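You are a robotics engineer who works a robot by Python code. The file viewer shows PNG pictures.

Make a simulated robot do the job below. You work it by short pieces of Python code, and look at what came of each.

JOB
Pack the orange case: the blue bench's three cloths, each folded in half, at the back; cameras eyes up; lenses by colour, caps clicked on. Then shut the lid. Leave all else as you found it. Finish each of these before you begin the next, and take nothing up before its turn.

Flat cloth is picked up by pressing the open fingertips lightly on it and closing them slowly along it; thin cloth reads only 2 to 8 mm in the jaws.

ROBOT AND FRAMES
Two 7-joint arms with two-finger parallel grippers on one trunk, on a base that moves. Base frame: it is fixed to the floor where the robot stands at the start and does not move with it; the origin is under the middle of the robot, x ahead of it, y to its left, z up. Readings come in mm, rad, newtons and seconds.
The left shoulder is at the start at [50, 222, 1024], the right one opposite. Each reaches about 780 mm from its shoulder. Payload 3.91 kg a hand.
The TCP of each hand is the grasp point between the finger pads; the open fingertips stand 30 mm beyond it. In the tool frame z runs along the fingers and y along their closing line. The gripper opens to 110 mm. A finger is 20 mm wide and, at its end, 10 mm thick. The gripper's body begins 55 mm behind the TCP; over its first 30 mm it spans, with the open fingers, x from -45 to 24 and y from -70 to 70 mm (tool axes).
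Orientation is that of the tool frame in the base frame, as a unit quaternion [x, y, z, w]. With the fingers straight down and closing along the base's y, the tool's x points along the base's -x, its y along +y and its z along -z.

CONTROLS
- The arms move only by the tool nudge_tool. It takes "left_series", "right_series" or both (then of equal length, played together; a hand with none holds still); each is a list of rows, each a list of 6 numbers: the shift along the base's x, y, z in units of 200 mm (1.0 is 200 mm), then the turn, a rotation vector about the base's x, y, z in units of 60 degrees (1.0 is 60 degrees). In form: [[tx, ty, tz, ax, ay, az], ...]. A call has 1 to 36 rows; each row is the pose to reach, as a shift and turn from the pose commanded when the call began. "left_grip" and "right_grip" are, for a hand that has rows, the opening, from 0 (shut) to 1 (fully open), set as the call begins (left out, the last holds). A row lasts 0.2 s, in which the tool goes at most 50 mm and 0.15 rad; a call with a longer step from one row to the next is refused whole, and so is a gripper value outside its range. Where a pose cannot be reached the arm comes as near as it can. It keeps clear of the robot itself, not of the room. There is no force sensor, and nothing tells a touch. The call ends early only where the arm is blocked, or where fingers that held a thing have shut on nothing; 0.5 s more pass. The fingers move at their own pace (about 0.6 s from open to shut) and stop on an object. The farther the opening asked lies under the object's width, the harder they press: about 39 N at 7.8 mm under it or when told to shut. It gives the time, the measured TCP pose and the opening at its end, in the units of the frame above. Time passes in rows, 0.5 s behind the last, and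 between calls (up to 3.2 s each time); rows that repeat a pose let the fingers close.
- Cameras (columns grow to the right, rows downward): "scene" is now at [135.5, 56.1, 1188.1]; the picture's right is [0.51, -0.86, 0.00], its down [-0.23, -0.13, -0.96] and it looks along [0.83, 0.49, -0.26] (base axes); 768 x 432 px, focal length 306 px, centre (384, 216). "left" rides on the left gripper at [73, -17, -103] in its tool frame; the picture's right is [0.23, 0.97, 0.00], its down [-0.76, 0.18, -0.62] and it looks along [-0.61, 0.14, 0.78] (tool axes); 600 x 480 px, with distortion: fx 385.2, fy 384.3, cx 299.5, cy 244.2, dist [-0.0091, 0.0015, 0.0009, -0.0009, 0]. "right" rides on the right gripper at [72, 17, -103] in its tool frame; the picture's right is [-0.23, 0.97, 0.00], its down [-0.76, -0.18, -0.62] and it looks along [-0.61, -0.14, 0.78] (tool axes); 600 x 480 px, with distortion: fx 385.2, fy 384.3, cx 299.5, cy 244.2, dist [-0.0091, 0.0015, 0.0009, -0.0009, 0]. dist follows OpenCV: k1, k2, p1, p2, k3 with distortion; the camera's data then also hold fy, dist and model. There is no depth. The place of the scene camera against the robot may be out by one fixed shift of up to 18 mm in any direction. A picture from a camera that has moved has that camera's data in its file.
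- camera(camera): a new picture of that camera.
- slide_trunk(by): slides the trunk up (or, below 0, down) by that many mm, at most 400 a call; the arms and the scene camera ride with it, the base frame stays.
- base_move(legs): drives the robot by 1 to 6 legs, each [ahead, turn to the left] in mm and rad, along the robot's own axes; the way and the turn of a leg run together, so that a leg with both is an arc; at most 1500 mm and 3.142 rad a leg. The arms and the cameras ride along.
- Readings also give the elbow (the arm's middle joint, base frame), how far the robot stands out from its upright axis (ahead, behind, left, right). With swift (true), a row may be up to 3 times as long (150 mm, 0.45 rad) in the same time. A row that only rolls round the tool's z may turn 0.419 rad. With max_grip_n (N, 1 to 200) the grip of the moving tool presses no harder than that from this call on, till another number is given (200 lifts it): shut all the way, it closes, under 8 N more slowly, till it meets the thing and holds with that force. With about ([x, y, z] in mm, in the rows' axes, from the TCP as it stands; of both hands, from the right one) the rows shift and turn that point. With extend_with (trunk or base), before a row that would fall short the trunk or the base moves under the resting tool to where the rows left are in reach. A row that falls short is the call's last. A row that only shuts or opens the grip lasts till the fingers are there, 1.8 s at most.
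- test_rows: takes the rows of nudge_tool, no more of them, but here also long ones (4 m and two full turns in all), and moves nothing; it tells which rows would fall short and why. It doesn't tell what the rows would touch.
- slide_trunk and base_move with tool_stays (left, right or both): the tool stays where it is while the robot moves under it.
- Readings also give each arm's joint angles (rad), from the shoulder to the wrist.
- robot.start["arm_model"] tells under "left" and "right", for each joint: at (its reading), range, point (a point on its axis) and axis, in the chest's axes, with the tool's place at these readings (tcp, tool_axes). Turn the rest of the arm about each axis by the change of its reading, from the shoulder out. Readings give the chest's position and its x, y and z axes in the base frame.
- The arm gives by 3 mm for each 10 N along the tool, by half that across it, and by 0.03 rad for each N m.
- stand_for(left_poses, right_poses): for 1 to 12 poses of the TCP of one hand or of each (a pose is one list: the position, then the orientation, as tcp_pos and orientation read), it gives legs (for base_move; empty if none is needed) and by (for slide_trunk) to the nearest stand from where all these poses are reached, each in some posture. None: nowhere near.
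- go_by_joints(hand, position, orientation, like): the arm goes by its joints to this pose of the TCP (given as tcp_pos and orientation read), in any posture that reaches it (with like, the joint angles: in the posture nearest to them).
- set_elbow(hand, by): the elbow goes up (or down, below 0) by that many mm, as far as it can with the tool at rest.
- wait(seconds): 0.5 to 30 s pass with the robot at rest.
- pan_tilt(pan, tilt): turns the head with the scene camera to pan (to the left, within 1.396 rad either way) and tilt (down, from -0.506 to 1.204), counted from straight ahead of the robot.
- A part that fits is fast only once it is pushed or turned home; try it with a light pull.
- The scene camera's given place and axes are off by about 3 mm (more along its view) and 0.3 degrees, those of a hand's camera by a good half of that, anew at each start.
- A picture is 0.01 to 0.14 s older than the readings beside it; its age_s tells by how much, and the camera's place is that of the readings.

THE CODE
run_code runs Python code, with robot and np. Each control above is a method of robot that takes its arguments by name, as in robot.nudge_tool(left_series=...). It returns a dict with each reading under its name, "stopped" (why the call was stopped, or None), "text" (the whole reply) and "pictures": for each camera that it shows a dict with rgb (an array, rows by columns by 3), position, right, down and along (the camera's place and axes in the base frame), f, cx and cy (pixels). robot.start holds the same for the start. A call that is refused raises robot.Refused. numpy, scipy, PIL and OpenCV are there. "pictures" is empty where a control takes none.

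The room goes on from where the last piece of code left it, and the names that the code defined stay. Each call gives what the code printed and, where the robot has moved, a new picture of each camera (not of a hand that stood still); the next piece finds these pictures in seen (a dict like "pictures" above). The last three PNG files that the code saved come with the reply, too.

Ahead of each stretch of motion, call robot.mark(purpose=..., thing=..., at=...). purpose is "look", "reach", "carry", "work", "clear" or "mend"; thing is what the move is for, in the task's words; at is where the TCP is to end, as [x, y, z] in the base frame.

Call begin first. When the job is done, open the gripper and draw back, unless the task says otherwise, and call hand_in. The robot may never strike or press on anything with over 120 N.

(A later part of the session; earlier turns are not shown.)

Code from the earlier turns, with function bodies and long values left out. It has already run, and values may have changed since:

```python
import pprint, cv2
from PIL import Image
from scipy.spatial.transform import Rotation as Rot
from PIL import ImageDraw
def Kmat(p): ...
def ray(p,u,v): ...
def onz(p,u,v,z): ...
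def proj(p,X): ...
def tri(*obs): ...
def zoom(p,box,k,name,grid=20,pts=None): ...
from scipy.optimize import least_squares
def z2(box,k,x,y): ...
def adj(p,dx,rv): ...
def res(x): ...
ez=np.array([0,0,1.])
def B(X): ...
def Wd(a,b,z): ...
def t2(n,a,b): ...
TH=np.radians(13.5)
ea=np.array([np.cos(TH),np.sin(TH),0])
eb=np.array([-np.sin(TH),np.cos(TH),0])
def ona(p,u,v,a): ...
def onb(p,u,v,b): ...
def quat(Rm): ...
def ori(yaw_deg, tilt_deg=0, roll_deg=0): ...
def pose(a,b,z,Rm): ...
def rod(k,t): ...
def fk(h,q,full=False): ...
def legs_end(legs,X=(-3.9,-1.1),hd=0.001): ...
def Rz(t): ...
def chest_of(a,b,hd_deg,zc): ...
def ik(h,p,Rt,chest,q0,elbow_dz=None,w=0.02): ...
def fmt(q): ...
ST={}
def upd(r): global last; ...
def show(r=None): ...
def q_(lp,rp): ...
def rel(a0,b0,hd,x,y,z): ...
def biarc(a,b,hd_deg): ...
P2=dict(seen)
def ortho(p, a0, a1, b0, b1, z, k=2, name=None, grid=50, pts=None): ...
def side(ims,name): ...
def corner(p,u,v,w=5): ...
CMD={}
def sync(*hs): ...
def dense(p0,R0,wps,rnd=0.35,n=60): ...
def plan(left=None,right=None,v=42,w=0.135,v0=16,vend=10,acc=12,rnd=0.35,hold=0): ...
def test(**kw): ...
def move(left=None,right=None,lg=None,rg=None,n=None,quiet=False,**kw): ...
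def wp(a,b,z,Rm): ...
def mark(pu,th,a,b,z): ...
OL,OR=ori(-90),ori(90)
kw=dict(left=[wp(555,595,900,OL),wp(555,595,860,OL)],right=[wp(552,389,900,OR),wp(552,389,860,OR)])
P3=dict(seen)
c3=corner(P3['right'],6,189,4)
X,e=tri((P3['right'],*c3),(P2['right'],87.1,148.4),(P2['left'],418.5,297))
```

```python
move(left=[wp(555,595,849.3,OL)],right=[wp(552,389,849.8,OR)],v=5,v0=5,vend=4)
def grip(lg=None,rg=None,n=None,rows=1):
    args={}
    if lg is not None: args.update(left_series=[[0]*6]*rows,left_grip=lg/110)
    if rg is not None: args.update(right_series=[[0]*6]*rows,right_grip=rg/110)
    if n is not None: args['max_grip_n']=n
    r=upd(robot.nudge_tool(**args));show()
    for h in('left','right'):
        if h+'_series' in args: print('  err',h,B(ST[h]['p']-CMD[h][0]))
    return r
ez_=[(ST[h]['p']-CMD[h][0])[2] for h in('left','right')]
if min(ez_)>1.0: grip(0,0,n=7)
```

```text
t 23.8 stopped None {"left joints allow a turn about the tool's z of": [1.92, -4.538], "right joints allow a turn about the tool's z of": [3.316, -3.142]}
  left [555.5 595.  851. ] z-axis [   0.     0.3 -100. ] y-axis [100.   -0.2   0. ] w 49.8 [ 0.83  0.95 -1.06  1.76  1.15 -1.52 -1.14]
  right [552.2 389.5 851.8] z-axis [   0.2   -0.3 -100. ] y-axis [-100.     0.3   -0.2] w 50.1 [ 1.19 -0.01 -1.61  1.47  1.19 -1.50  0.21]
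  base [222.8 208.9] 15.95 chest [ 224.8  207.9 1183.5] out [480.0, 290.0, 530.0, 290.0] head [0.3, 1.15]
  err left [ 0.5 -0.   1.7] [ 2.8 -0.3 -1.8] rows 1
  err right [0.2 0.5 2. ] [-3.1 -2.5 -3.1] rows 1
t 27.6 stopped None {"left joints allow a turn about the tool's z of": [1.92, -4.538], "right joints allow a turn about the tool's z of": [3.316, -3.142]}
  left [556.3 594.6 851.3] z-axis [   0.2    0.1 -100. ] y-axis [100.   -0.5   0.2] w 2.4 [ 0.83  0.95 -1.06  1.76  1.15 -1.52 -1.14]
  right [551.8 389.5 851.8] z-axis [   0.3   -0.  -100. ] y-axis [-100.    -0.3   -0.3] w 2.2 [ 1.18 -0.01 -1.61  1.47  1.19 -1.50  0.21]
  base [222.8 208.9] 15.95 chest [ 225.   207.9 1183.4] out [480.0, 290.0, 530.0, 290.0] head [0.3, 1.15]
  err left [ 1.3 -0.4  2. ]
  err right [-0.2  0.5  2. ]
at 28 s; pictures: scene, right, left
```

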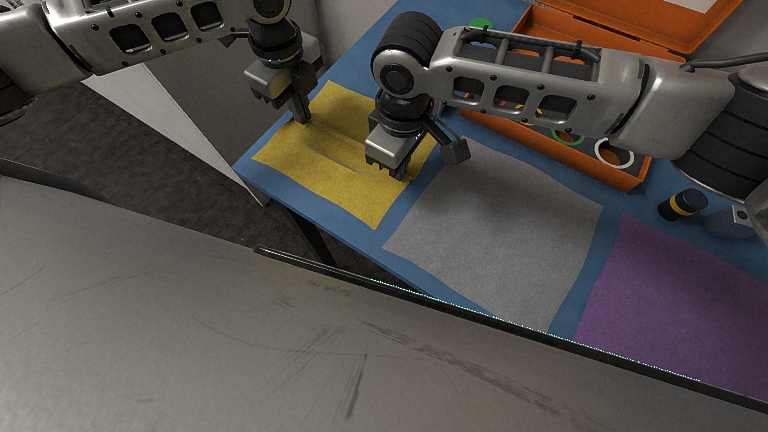

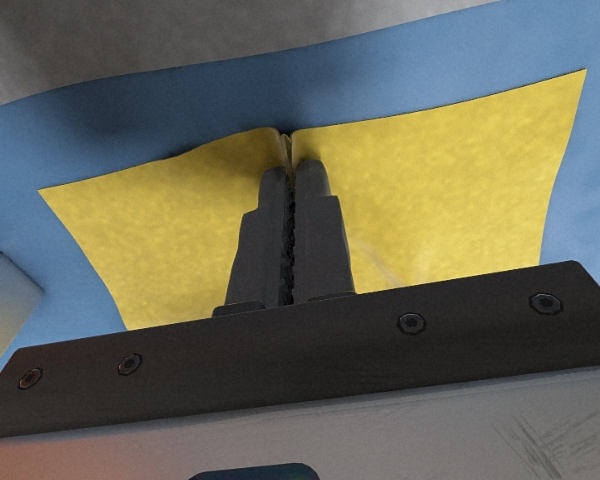

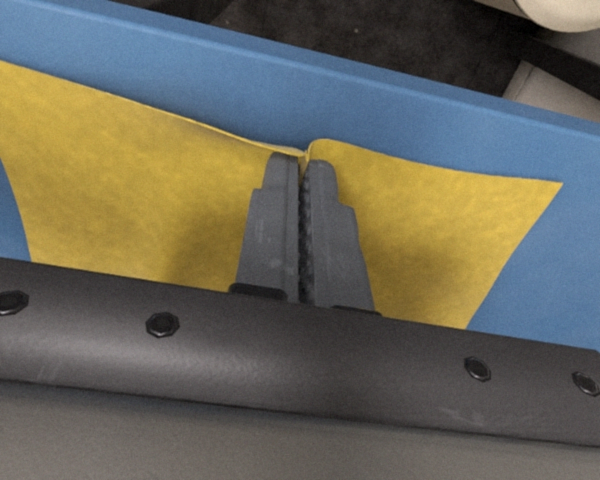

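```python
P4=dict(seen)
zoom(seen['right'],(220,100,360,240),5,'a.png');zoom(seen['left'],(230,100,370,240),5,'b.png')
side([Image.open('a.png'),Image.open('b.png')],'c.png')
import os;os.remove('a.png');os.remove('b.png')
mark("work","yellow cloth",555,595,1000)
move(left=[wp(555,595,1000,OL)],right=[wp(552,389,1000,OR)],lg=0,rg=0,n=20,v=25,v0=8,vend=10,acc=6)
```

```text
t 29.6 stopped None {"left joints allow a turn about the tool's z of": [1.92, -4.014], "right joints allow a turn about the tool's z of": [2.793, -3.142]}
  left [ 555.3  594.5 1000.5] z-axis [  -0.4    0.2 -100. ] y-axis [100.   -0.5  -0.4] w 2.4 [ 1.12  1.00 -0.97  1.88  1.40 -1.84 -1.07]
  right [ 551.8  389.  1000.6] z-axis [   0.3    0.2 -100. ] y-axis [-100.    -0.3   -0.3] w 2.2 [ 1.42 -0.01 -1.39  1.59  1.41 -1.76  0.28]
  base [222.8 208.9] 15.95 chest [ 225.1  208.2 1182.9] out [480.0, 290.0, 540.0, 290.0] head [0.3, 1.15]
  err left [ 0.3 -0.5  0.5] [ 1.9  4.  -4.6] rows 8
  err right [-0.2  0.   0.6] [ 2.5 -3.1  2.6] rows 8
at 30 s; pictures: scene, right, left, c.png
```

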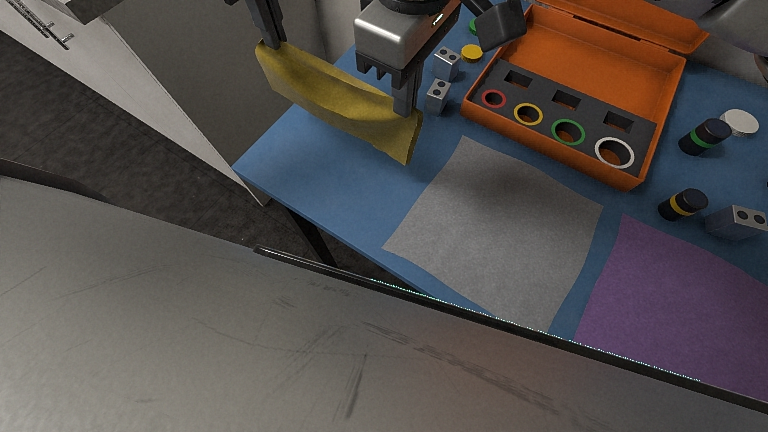

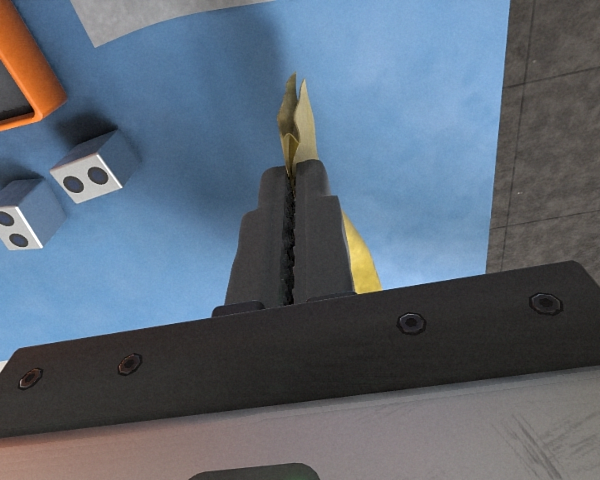

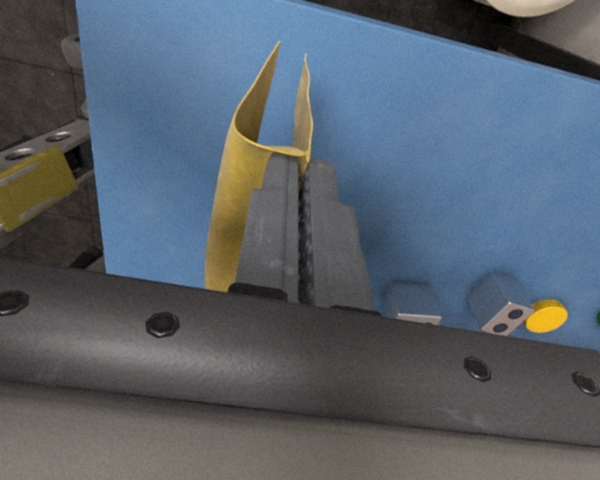

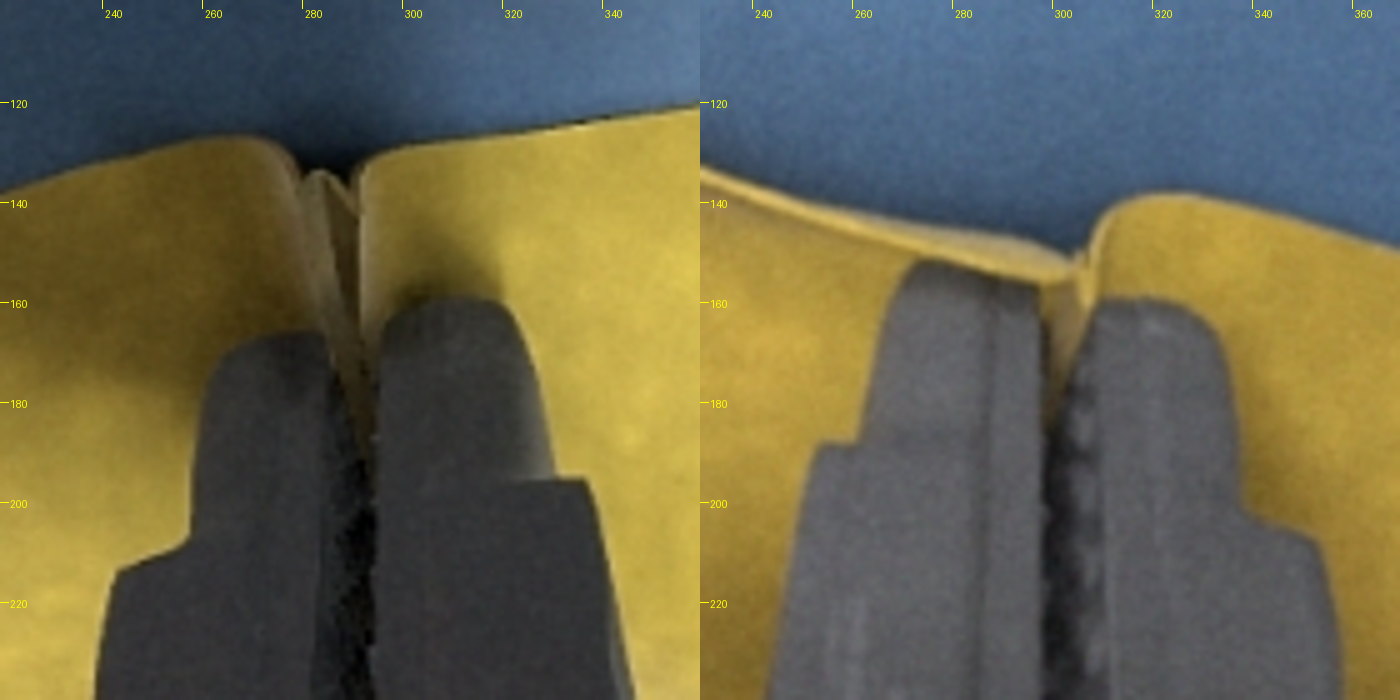

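```python
P5=dict(seen)
def future(ps,stand):
    # pose now that the ride to 'stand' (a,b,heading) turns into ps
    bx=ST['base'];Rn=Rz(bx[2]);Rf=Rz(TH+np.radians(stand[2]));M=Rn@Rf.T
    return (np.array([bx[0],bx[1],0])+M@(ps[0]-Wd(stand[0],stand[1],0)),M@ps[1])
def arc_to(a,hd_deg):
    bx=ST['base'];t=TH+np.radians(hd_deg)-bx[2]
    f=lambda d:B(legs_end([[d[0],t]],bx[:2],bx[2])[0])[0]-a
    d=least_squares(f,[50.]).x[0];X=B(legs_end([[d,t]],bx[:2],bx[2])[0]);return [[float(d),float(t)]],(X[0],X[1],hd_deg)
lg,stand=arc_to(282,0);print(lg,stand)
tl=future(wp(730,217+103.5,1045,ori(-90,20)),stand);tr=future(wp(730,217-103.5,1045,ori(90,20)),stand);print(B(tl[0]),B(tr[0]))
mid=lambda h,t:((CMD[h][0]*.7+t[0]*.3)*[1,1,0]+[0,0,1040],Rot.from_rotvec(.3*Rot.from_matrix(t[1]@CMD[h][1].T).as_rotvec()).as_matrix()@CMD[h][1])
kw=dict(left=[mid('left',tl),tl],right=[mid('right',tr),tr],v=32,acc=8,v0=10)
rr=test(**kw)
mark("carry","yellow cloth",730,320,1045)
if 'every row is in reach' in rr['text']:
    move(**kw)
    upd(robot.base_move(legs=lg));show()
    upd(robot.pan_tilt(pan=0.0,tilt=0.8));sync()
```

```text
[[59.95860551619907, -0.27838055098076553]] (np.float64(282.0), np.float64(217.14798790129956), 0)
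[ 625.2  431.3 1045. ] [ 682.   232.3 1045. ]
9 rows: every row is in reach
t 33.5 stopped None {"left joints allow a turn about the tool's z of": [2.793, -3.316], "right joints allow a turn about the tool's z of": [3.316, -2.793]}
  left [ 625.3  430.3 1044.7] z-axis [ 33.1   9.2 -93.9] y-axis [90.3 26.  34.3] w 2.4 [ 1.42  0.59 -1.24  1.99  1.20 -1.76 -0.28]
  right [ 682.5  231.9 1045. ] z-axis [ 32.7   9.6 -94. ] y-axis [-90.4 -25.9 -34.1] w 2.2 [ 1.55  0.61 -1.40  1.98  1.28 -1.64 -0.24]
  base [222.8 208.9] 15.95 chest [ 225.3  208.2 1180.3] out [480.0, 290.0, 440.0, 440.0] head [0.3, 1.15]
  err left [ 0.2 -1.  -0.3] [-2.2 -2.1  0.9] rows 9
  err right [ 0.4 -0.4  0. ] [1.9 2.1 1.8] rows 9
t 35.5 stopped None {}
  left [ 730.1  319.3 1045. ] z-axis [ 34.2  -0.5 -94. ] y-axis [94.  -0.3 34.2] w 2.4 [ 1.41  0.59 -1.24  1.98  1.20 -1.76 -0.28]
  right [ 729.4  112.8 1045. ] z-axis [ 34.1  -0.3 -94. ] y-axis [-94.    0.1 -34.1] w 2.2 [ 1.55  0.61 -1.41  1.98  1.28 -1.65 -0.24]
  base [287.9 217.4] 0.02 chest [ 283.6  216.6 1180.5] out [480.0, 290.0, 440.0, 440.0] head [0.3, 1.15]
at 37 s; pictures: scene, right, left
```

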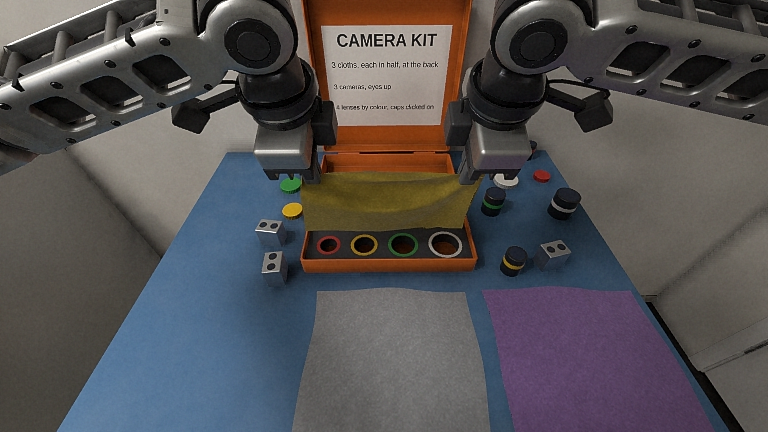

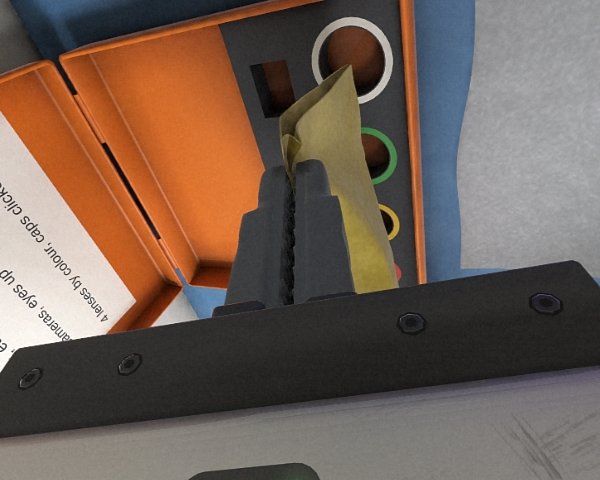

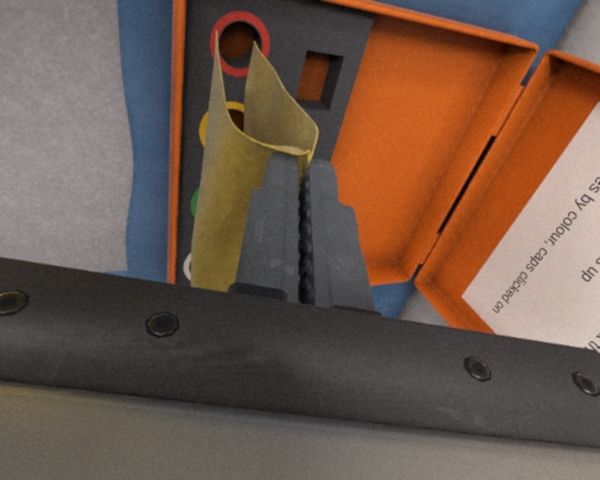

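```python
P6=dict(seen);show()
zoom(P6['left'],(170,0,600,340),3,'a.png');zoom(P6['right'],(0,0,430,340),3,'b.png');zoom(P6['scene'],(240,130,600,300),4,'c.png')
```

```text
t 37.2 stopped None {}
  left [ 730.4  319.  1045. ] z-axis [ 34.2  -0.2 -94. ] y-axis [94.  -0.4 34.2] w 2.4 [ 1.41  0.59 -1.24  1.98  1.20 -1.76 -0.28]
  right [ 729.5  113.  1045. ] z-axis [ 34.1  -0.3 -94. ] y-axis [-94.    0.1 -34.1] w 2.2 [ 1.55  0.61 -1.41  1.98  1.28 -1.65 -0.24]
  base [288.  217.5] -0.09 chest [ 283.9  216.6 1180.4] out [480.0, 290.0, 440.0, 440.0] head [-0.002, 0.799]
at 37 s; pictures: a.png, b.png, c.png
```

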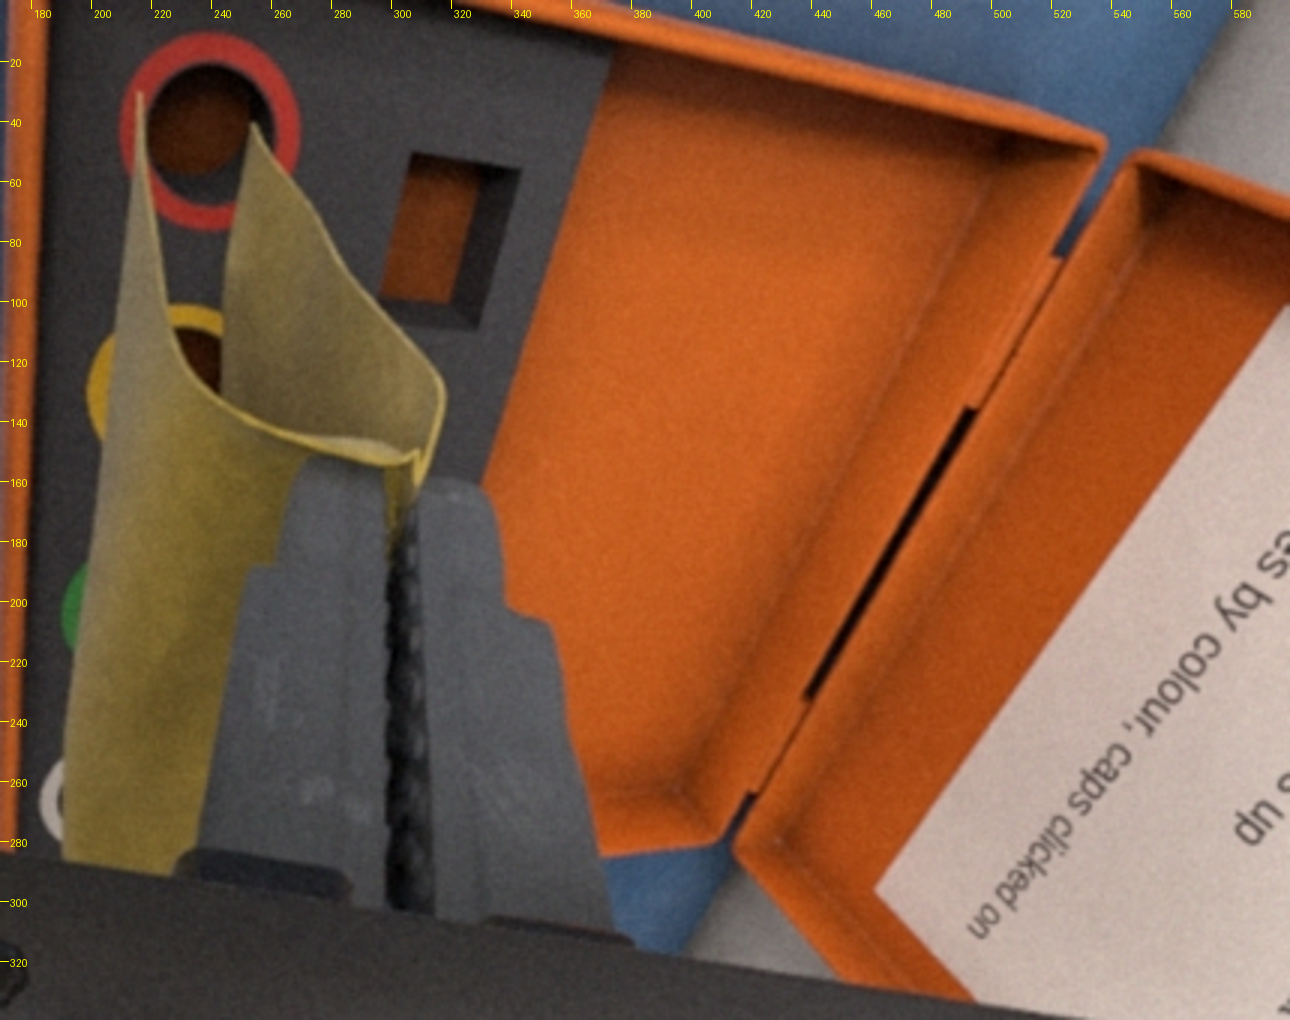

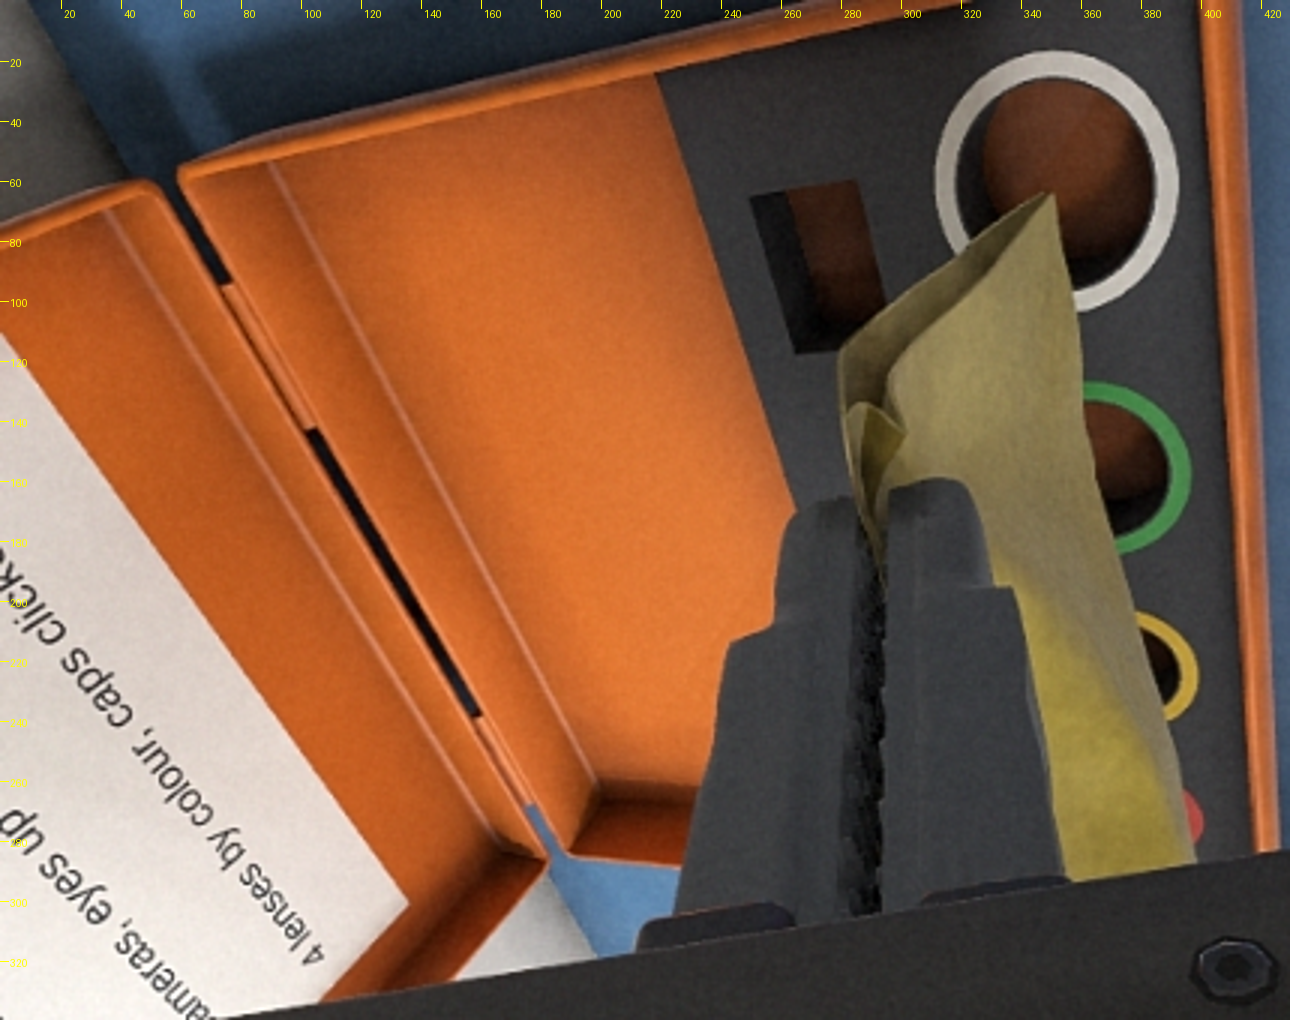

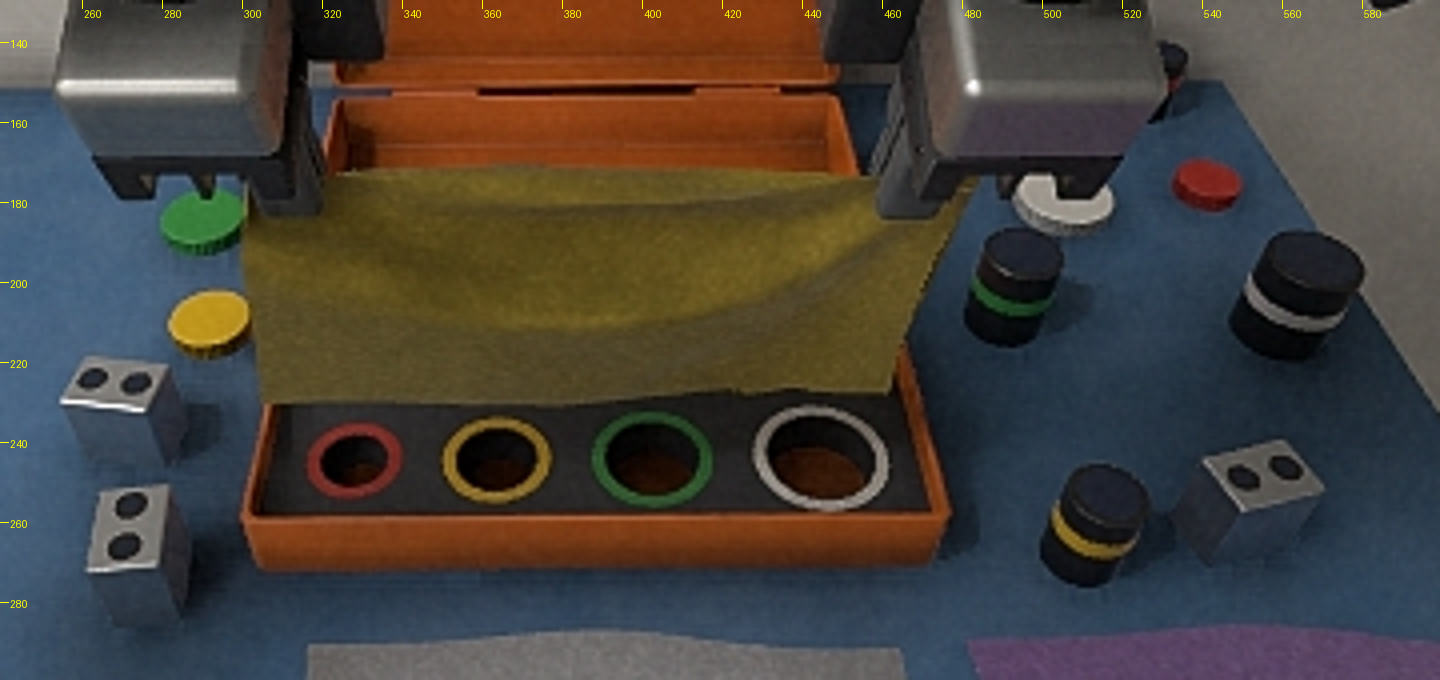

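```python
l6=lambda x,y:z2((170,0),3,x,y);r6=lambda x,y:z2((0,0),3,x,y);s6=lambda x,y:z2((240,130),4,x,y)
O6={'BLtop':(l6(1102,142),r6(564,853),s6(336,97)),'BRtop':(l6(720,840),r6(181,173),s6(836,96)),
'h1':(l6(1058,259),r6(530,805),s6(392,91)),'h2':(l6(970,408),r6(477,716),s6(478,91)),'h3':(l6(808,700),r6(311,429),s6(695,91)),'h4':(l6(752,794),r6(228,284),s6(780,90)),
'lidBL':(l6(1134,155),r6(547,860),s6(336,82)),'lidBR':(l6(736,853),r6(150,185),s6(837,82)),'floorBR':(l6(678,790),None,None)}
for k,(a,b,c) in O6.items():
    if b: X,e=tri((P6['left'],*a),(P6['right'],*b));print(k,B(X),e,'scene resid',proj(P6['scene'],X)-c)
for c,f,pts in(('left',l6,{'foamL':(615,45),'foamM':(483,485),'s1FL':(412,152),'s1BL':(522,169),'s1BR':(478,331),'red':(210,131)}),('right',r6,{'foamR':(655,72),'foamM':(796,512),'s3BR':(750,197),'s3FR':(856,180),'s3BL':(795,354),'white':(1057,182)})):
    for k,uv in pts.items(): print(k,B(onz(P6[c],*f(*uv),851)))
print('label corners',B(ona(P6['left'],*l6(875,889),1052)),B(ona(P6['right'],*r6(408,903),1052)))
print('cloth L near',*[ (B(X),e) for X,e in [tri((P6['left'],*l6(139,92)),(P6['scene'],*s6(262,404)))]])
print('cloth R near',*[ (B(X),e) for X,e in [tri((P6['right'],*r6(1053,193)),(P6['scene'],*s6(890,393)))]])
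zoom(P6['scene'],(280,0,500,180),5,'a.png')
```

```text
BLtop [1024.9  365.1  856.7] [2.7, 2.7] scene resid [-3.4  6.6]
BRtop [1021.7   70.9  860.1] [0.0, 0.0] scene resid [-5.1  6. ]
h1 [1026.1  332.2  860.8] [1.0, 1.0] scene resid [-3.7  6.3]
h2 [1025.3  281.1  861.2] [1.7, 1.7] scene resid [-3.8  6.3]
h3 [1025.4  153.2  862. ] [0.9, 0.9] scene resid [-4.5  5.9]
h4 [1021.7  102.6  864.2] [1.1, 1.1] scene resid [-4.2  6.1]
lidBL [1031.1  364.5  863.1] [1.7, 1.7] scene resid [-3.1  6.6]
lidBR [1025.    71.1  869.1] [0.3, 0.3] scene resid [-5.1  5.6]
foamL [851.3 360.7 851. ]
foamM [852.3 238.8 851. ]
s1FL [804.6 329.  851. ]
s1BL [835.6 329.4 851. ]
s1BR [835.9 286.5 851. ]
red [754.2 326.3 851. ]
foamR [856.5  73.6 851. ]
foamM [856.7 199.1 851. ]
s3BR [840.4 105.9 851. ]
s3FR [809.7 106.  851. ]
s3BL [840.8 148.7 851. ]
white [759.  113.6 851. ]
label corners [1052.    96.   917.3] [1052.   335.7  919.5]
cloth L near (array([726.4, 342.1, 932.6]), [8.5, 8.5])
cloth R near (array([735.5,  93.2, 935.7]), [0.4, 0.4])
at 37 s; pictures: a.png
```

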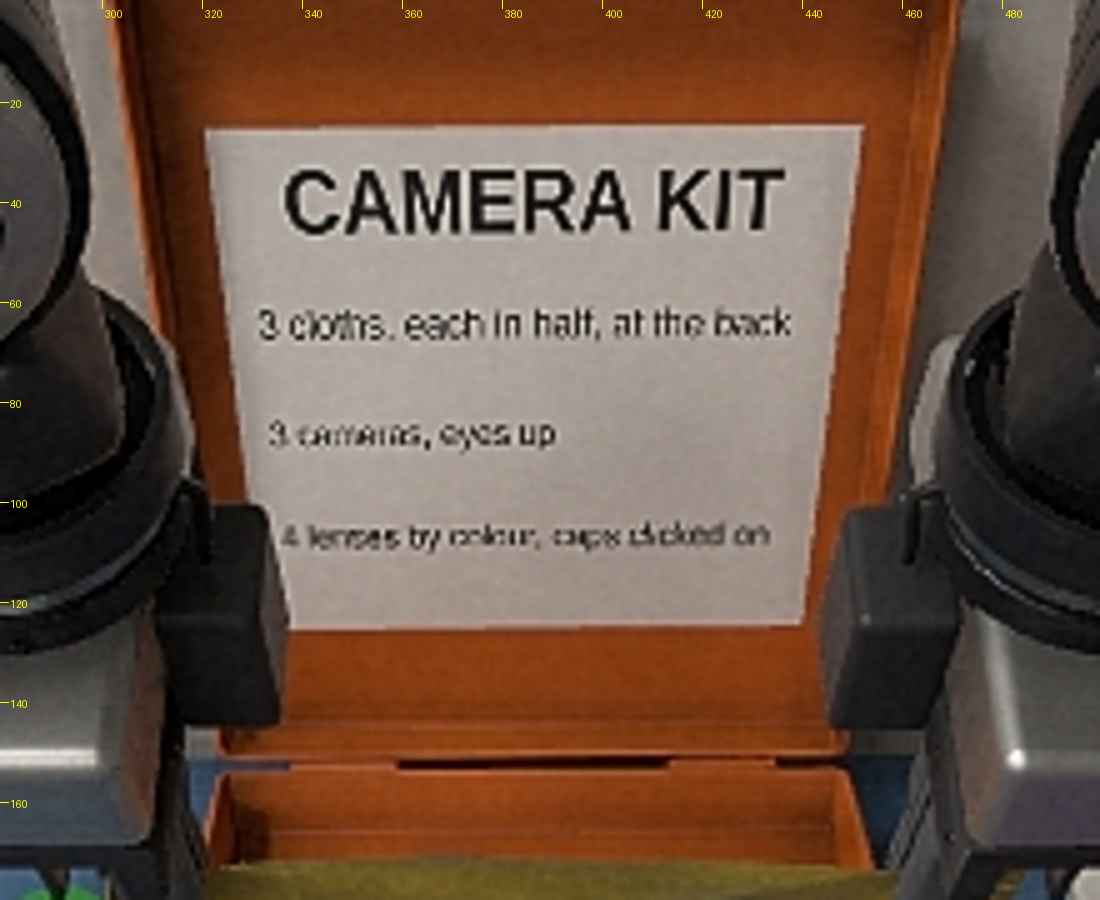

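```python
def tipwp(a,b,z,Rm): return (Wd(a,b,z)-30*Rm[:,2],Rm)
BC=217.5;HW=103.5
def pair(lst,bc=None,hw=None):
    bc=BC if bc is None else bc;hw=HW if hw is None else hw
    return dict(left=[tipwp(a,bc+hw,z,ori(-90,t)) for a,z,t in lst],right=[tipwp(a,bc-hw,z,ori(90,t)) for a,z,t in lst])
kw=pair([(965,990,36),(1007,934,36)]);kw.update(v=32,acc=6,v0=10,vend=8)
rr=test(**kw)
mark("carry","yellow cloth",990,321,958)
if 'every row is in reach' in rr['text']: move(**kw)
```

```text
12 rows: every row is in reach
t 39.9 stopped None {"left joints allow a turn about the tool's z of": [2.094, -4.189], "right joints allow a turn about the tool's z of": [4.189, -2.094]}
  left [989.2 320.7 958.3] z-axis [ 58.6  -0.1 -81. ] y-axis [81.  -0.2 58.6] w 2.4 [ 1.35  0.15 -1.31  0.75  0.88 -1.05 -0.89]
  right [989.2 113.9 957.6] z-axis [ 58.4   0.1 -81.2] y-axis [-81.2  -0.4 -58.4] w 2.2 [ 1.41  0.13 -1.47  0.72  1.01 -1.00 -0.87]
  base [288.  217.4] -0.09 chest [ 284.   216.5 1179.8] out [730.0, 290.0, 320.0, 310.0] head [-0.002, 0.799]
  err left [-0.2 -0.3  0. ] [ 0.2  1.9 -1.8] rows 12
  err right [-0.1 -0.1 -0.7] [-1.2  4.8  3.7] rows 12
at 40 s; pictures: scene, right, left
```

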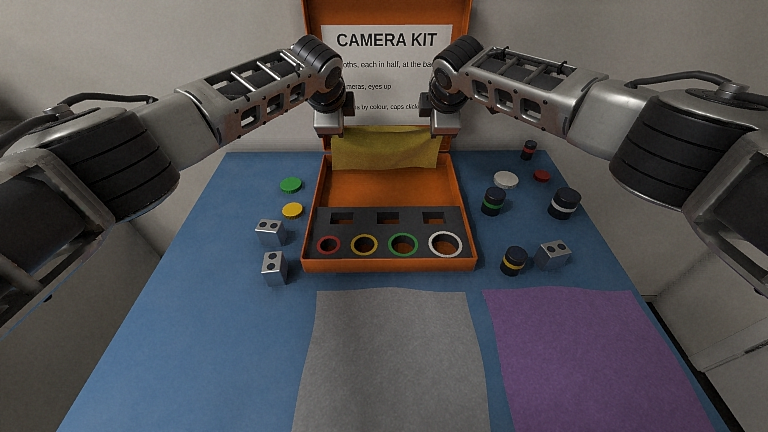

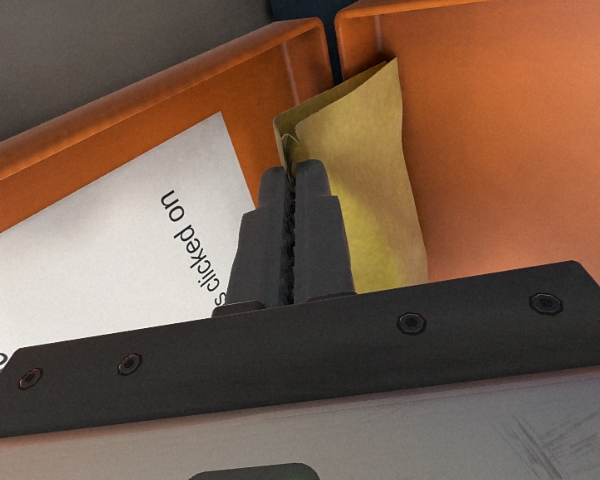

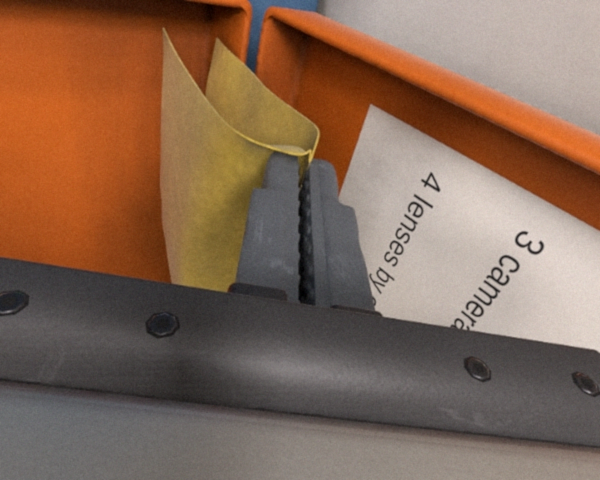

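```python
P7=dict(seen)
off=np.array([-4.1,6.2])
for n_,c,uv,sv in(('Lnear','left',(163,27),(333,169)),('Rnear','right',(397,57),(435,167))):
    X,e=tri((P7[c],*uv),(P7['scene'],*(np.array(sv)+off)));print(n_,B(X),e)
for b in(338,343,348): print(b,B(onb(P7['left'],163,27,b)),B(onb(P7['left'],217,38,b)))
for b in(87,92,97): print(b,B(onb(P7['right'],397,57,b)),B(onb(P7['right'],385,61,b)))
zoom(P7['scene'],(300,100,480,230),6,'a.png')
```

```text
Lnear [991.7 344.7 835.6] [2.4, 2.4]
Rnear [1011.8   99.2  827.7] [1.4, 1.4]
338 [1004.6  338.   797.7] [1031.4  338.   810.2]
343 [996.5 343.  819.1] [1020.8  343.   830.5]
348 [988.3 348.  840.5] [1010.2  348.   850.7]
87 [990.8  87.  873.6] [994.  87. 878.]
92 [999.   92.  856.5] [1002.6   92.   861.4]
97 [1007.1   97.   839.5] [1011.1   97.   844.9]
at 40 s; pictures: a.png
```

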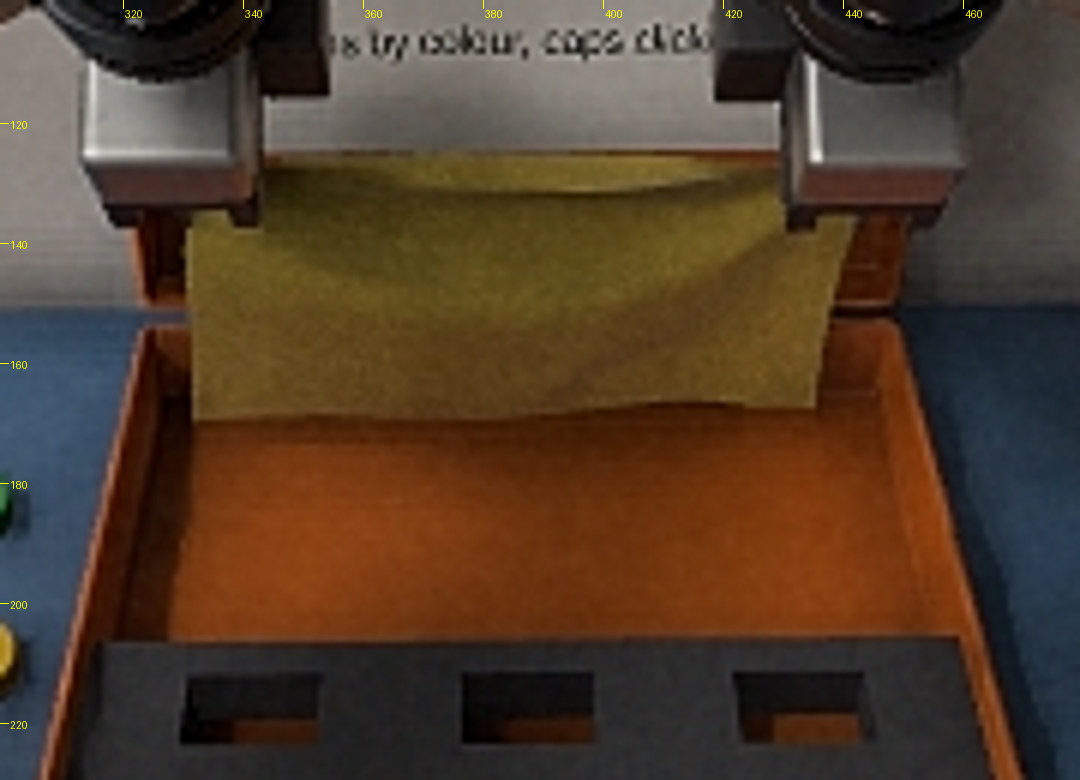

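```python
kw=pair([(998,924,36),(980,911,35),(956,892,34),(924,862,32),(902,840,30)]);kw.update(v=12,acc=4,v0=7,vend=5,w=0.05,rnd=0.5)
rr=test(**kw)
mark("carry","yellow cloth",887,321,866)
if 'every row is in reach' in rr['text']: move(**kw)
zoom(seen['scene'],(280,100,490,250),6,'a.png')
```

```text
13 rows: every row is in reach
t 44.1 stopped None {"left joints allow a turn about the tool's z of": [2.793, -4.538], "right joints allow a turn about the tool's z of": [4.538, -2.793]}
  left [886.6 320.6 866. ] z-axis [ 50.1  -0.7 -86.5] y-axis [86.5 -0.2 50.1] w 2.4 [ 1.16  0.38 -1.41  1.27  0.77 -1.14 -0.57]
  right [886.7 114.  866. ] z-axis [ 50.3  -0.3 -86.4] y-axis [-86.4   0.3 -50.3] w 2.2 [ 1.25  0.37 -1.57  1.26  0.85 -1.08 -0.49]
  base [288.  217.5] -0.09 chest [ 283.9  216.6 1181.2] out [630.0, 290.0, 380.0, 370.0] head [-0.002, 0.799]
  err left [-0.4 -0.4  0. ] [-4.8 -1.7 -4.9] rows 13
  err right [-0.3  0.   0. ] [-0.9 -3.6 -3.9] rows 13
at 44 s; pictures: scene, right, left, a.png
```

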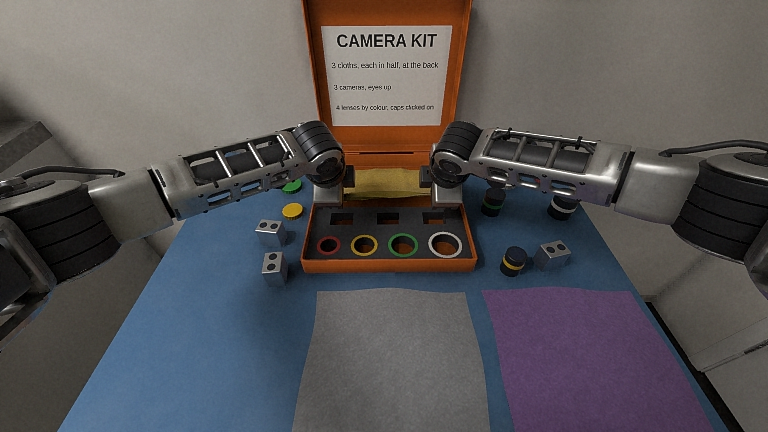

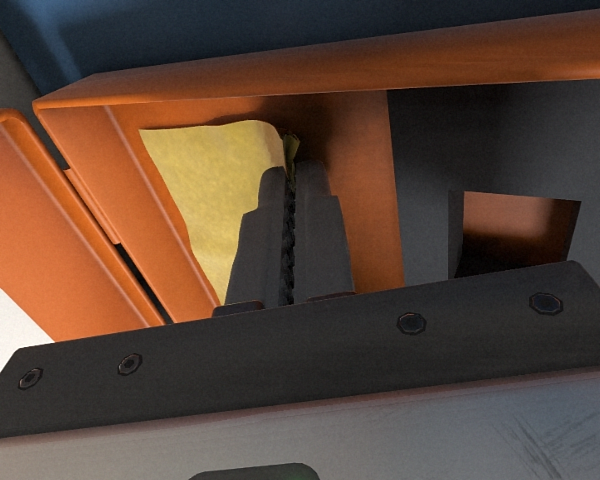

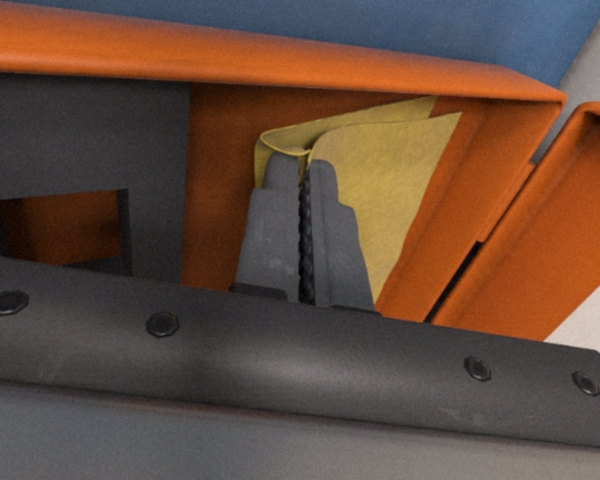

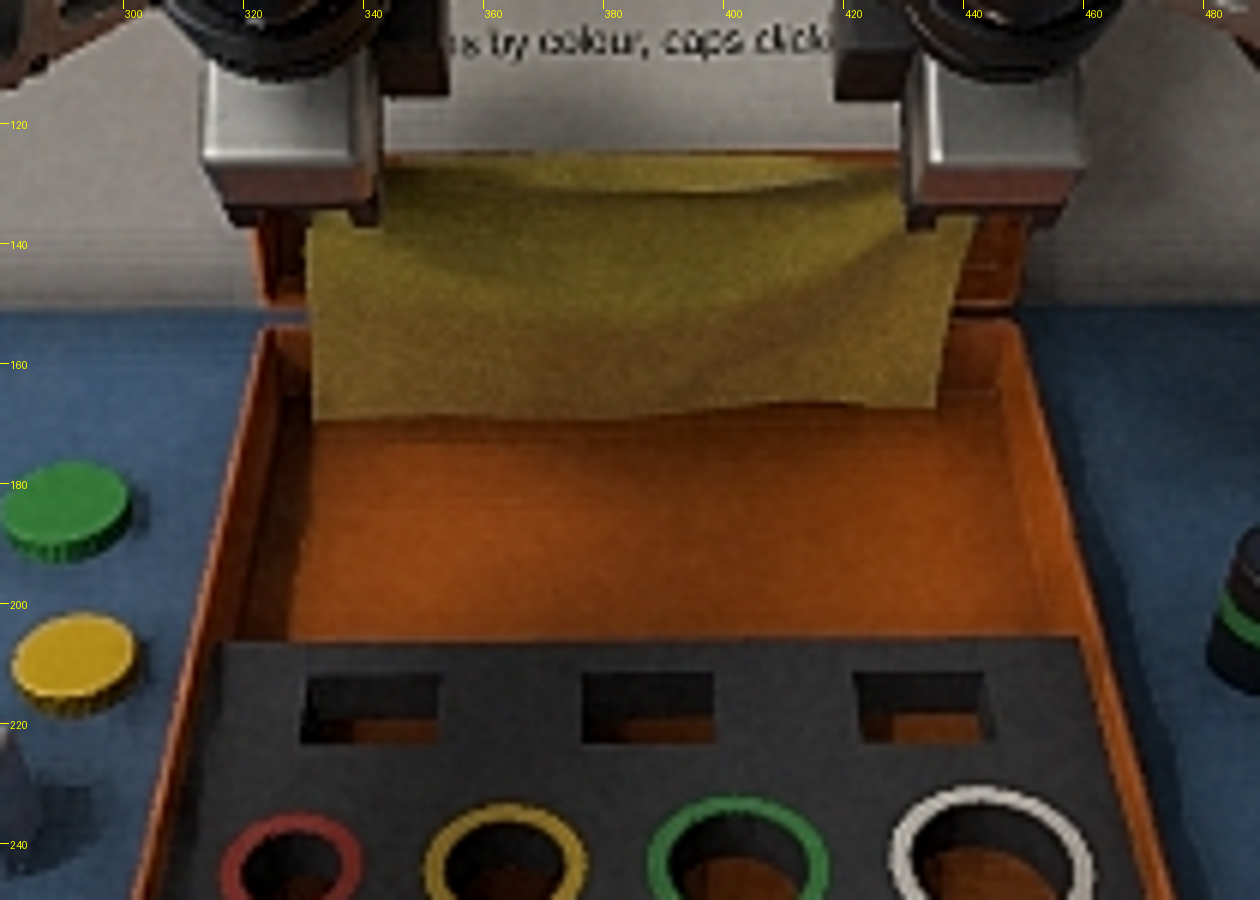

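```python
P8=dict(seen)
print(B(onz(P8['left'],462,112,828)),B(onz(P8['left'],437,96,826)),B(onz(P8['right'],139,129,828)))
mark("clear","yellow cloth",800,321,990)
grip(18,18,n=20)
kw=pair([(890,856,30),(865,905,26),(815,965,18)]);kw.update(v=30,acc=5,v0=5,vend=12)
move(**kw)
```

```text
[999.1 344.3 828. ] [977.8 350.8 826. ] [1003.    97.5  828. ]
t 44.7 stopped None {"left joints allow a turn about the tool's z of": [2.793, -4.538], "right joints allow a turn about the tool's z of": [4.538, -2.793]}
  left [886.8 321.2 866. ] z-axis [ 50.   -0.7 -86.6] y-axis [86.6 -0.  50. ] w 18.3 [ 1.16  0.39 -1.41  1.27  0.77 -1.14 -0.57]
  right [886.7 113.4 865.8] z-axis [ 50.3  -0.3 -86.4] y-axis [-86.4   0.3 -50.3] w 18.3 [ 1.25  0.37 -1.57  1.26  0.85 -1.08 -0.49]
  base [288.  217.5] -0.09 chest [ 283.9  216.5 1181.2] out [640.0, 290.0, 380.0, 370.0] head [-0.002, 0.799]
  err left [-0.2  0.2  0. ]
  err right [-0.3 -0.6 -0.2]
t 47.0 stopped None {"left joints allow a turn about the tool's z of": [2.618, -3.84], "right joints allow a turn about the tool's z of": [3.84, -2.618]}
  left [805.8 321.5 994.2] z-axis [ 31.3  -0.2 -95. ] y-axis [95.   0.  31.3] w 18.3 [ 1.35  0.51 -1.29  1.65  1.10 -1.60 -0.50]
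  right [805.7 113.7 994.2] z-axis [ 30.9  -0.3 -95.1] y-axis [-95.1  -0.2 -30.9] w 18.3 [ 1.47  0.51 -1.45  1.63  1.20 -1.51 -0.46]
  base [288.  217.5] -0.09 chest [ 283.9  216.5 1180.8] out [560.0, 290.0, 420.0, 410.0] head [-0.002, 0.799]
  err left [0.1 0.5 0.7] [-1.9 -4.7 -0.4] rows 9
  err right [-0.  -0.3  0.7] [-3.  -0.1  0.7] rows 9
at 47 s; pictures: scene, right, left
```

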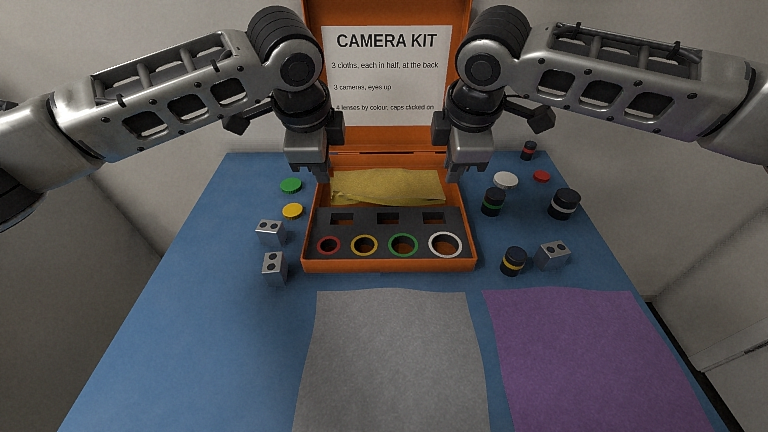

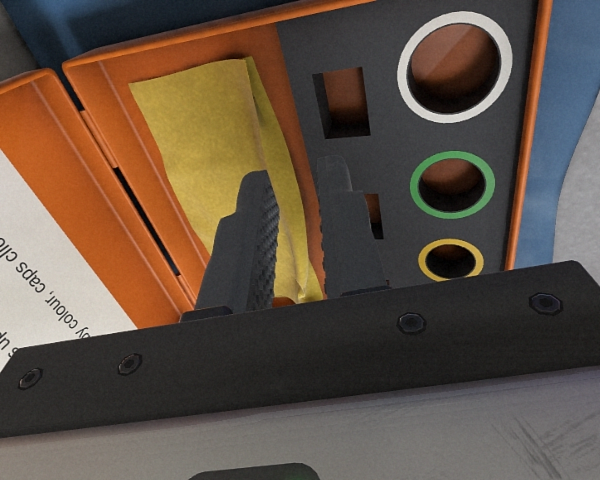

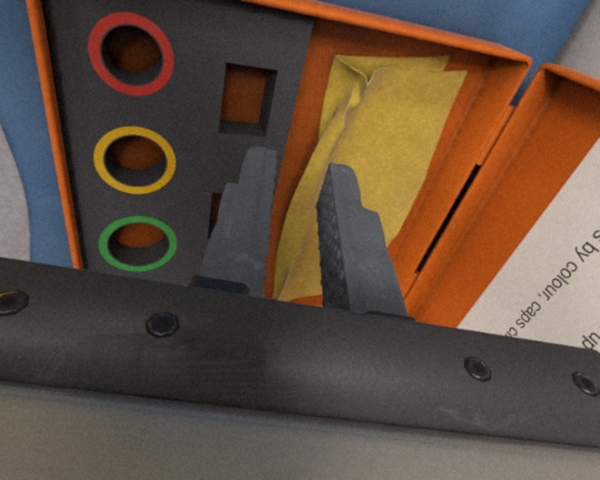

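```python
P9=dict(seen)
zoom(P9['left'],(280,30,500,200),4,'a.png');zoom(P9['right'],(110,40,330,210),4,'b.png')
side([Image.open('a.png'),Image.open('b.png')],'c.png');os.remove('a.png');os.remove('b.png')
side([ortho(P9[c],840,1040,60,380,828,2.5,'img') for c in('left','right')],'d.png')
zoom(P9['scene'],(310,150,470,220),8,'e.png')
```

```text
at 47 s; pictures: c.png, d.png, e.png
```

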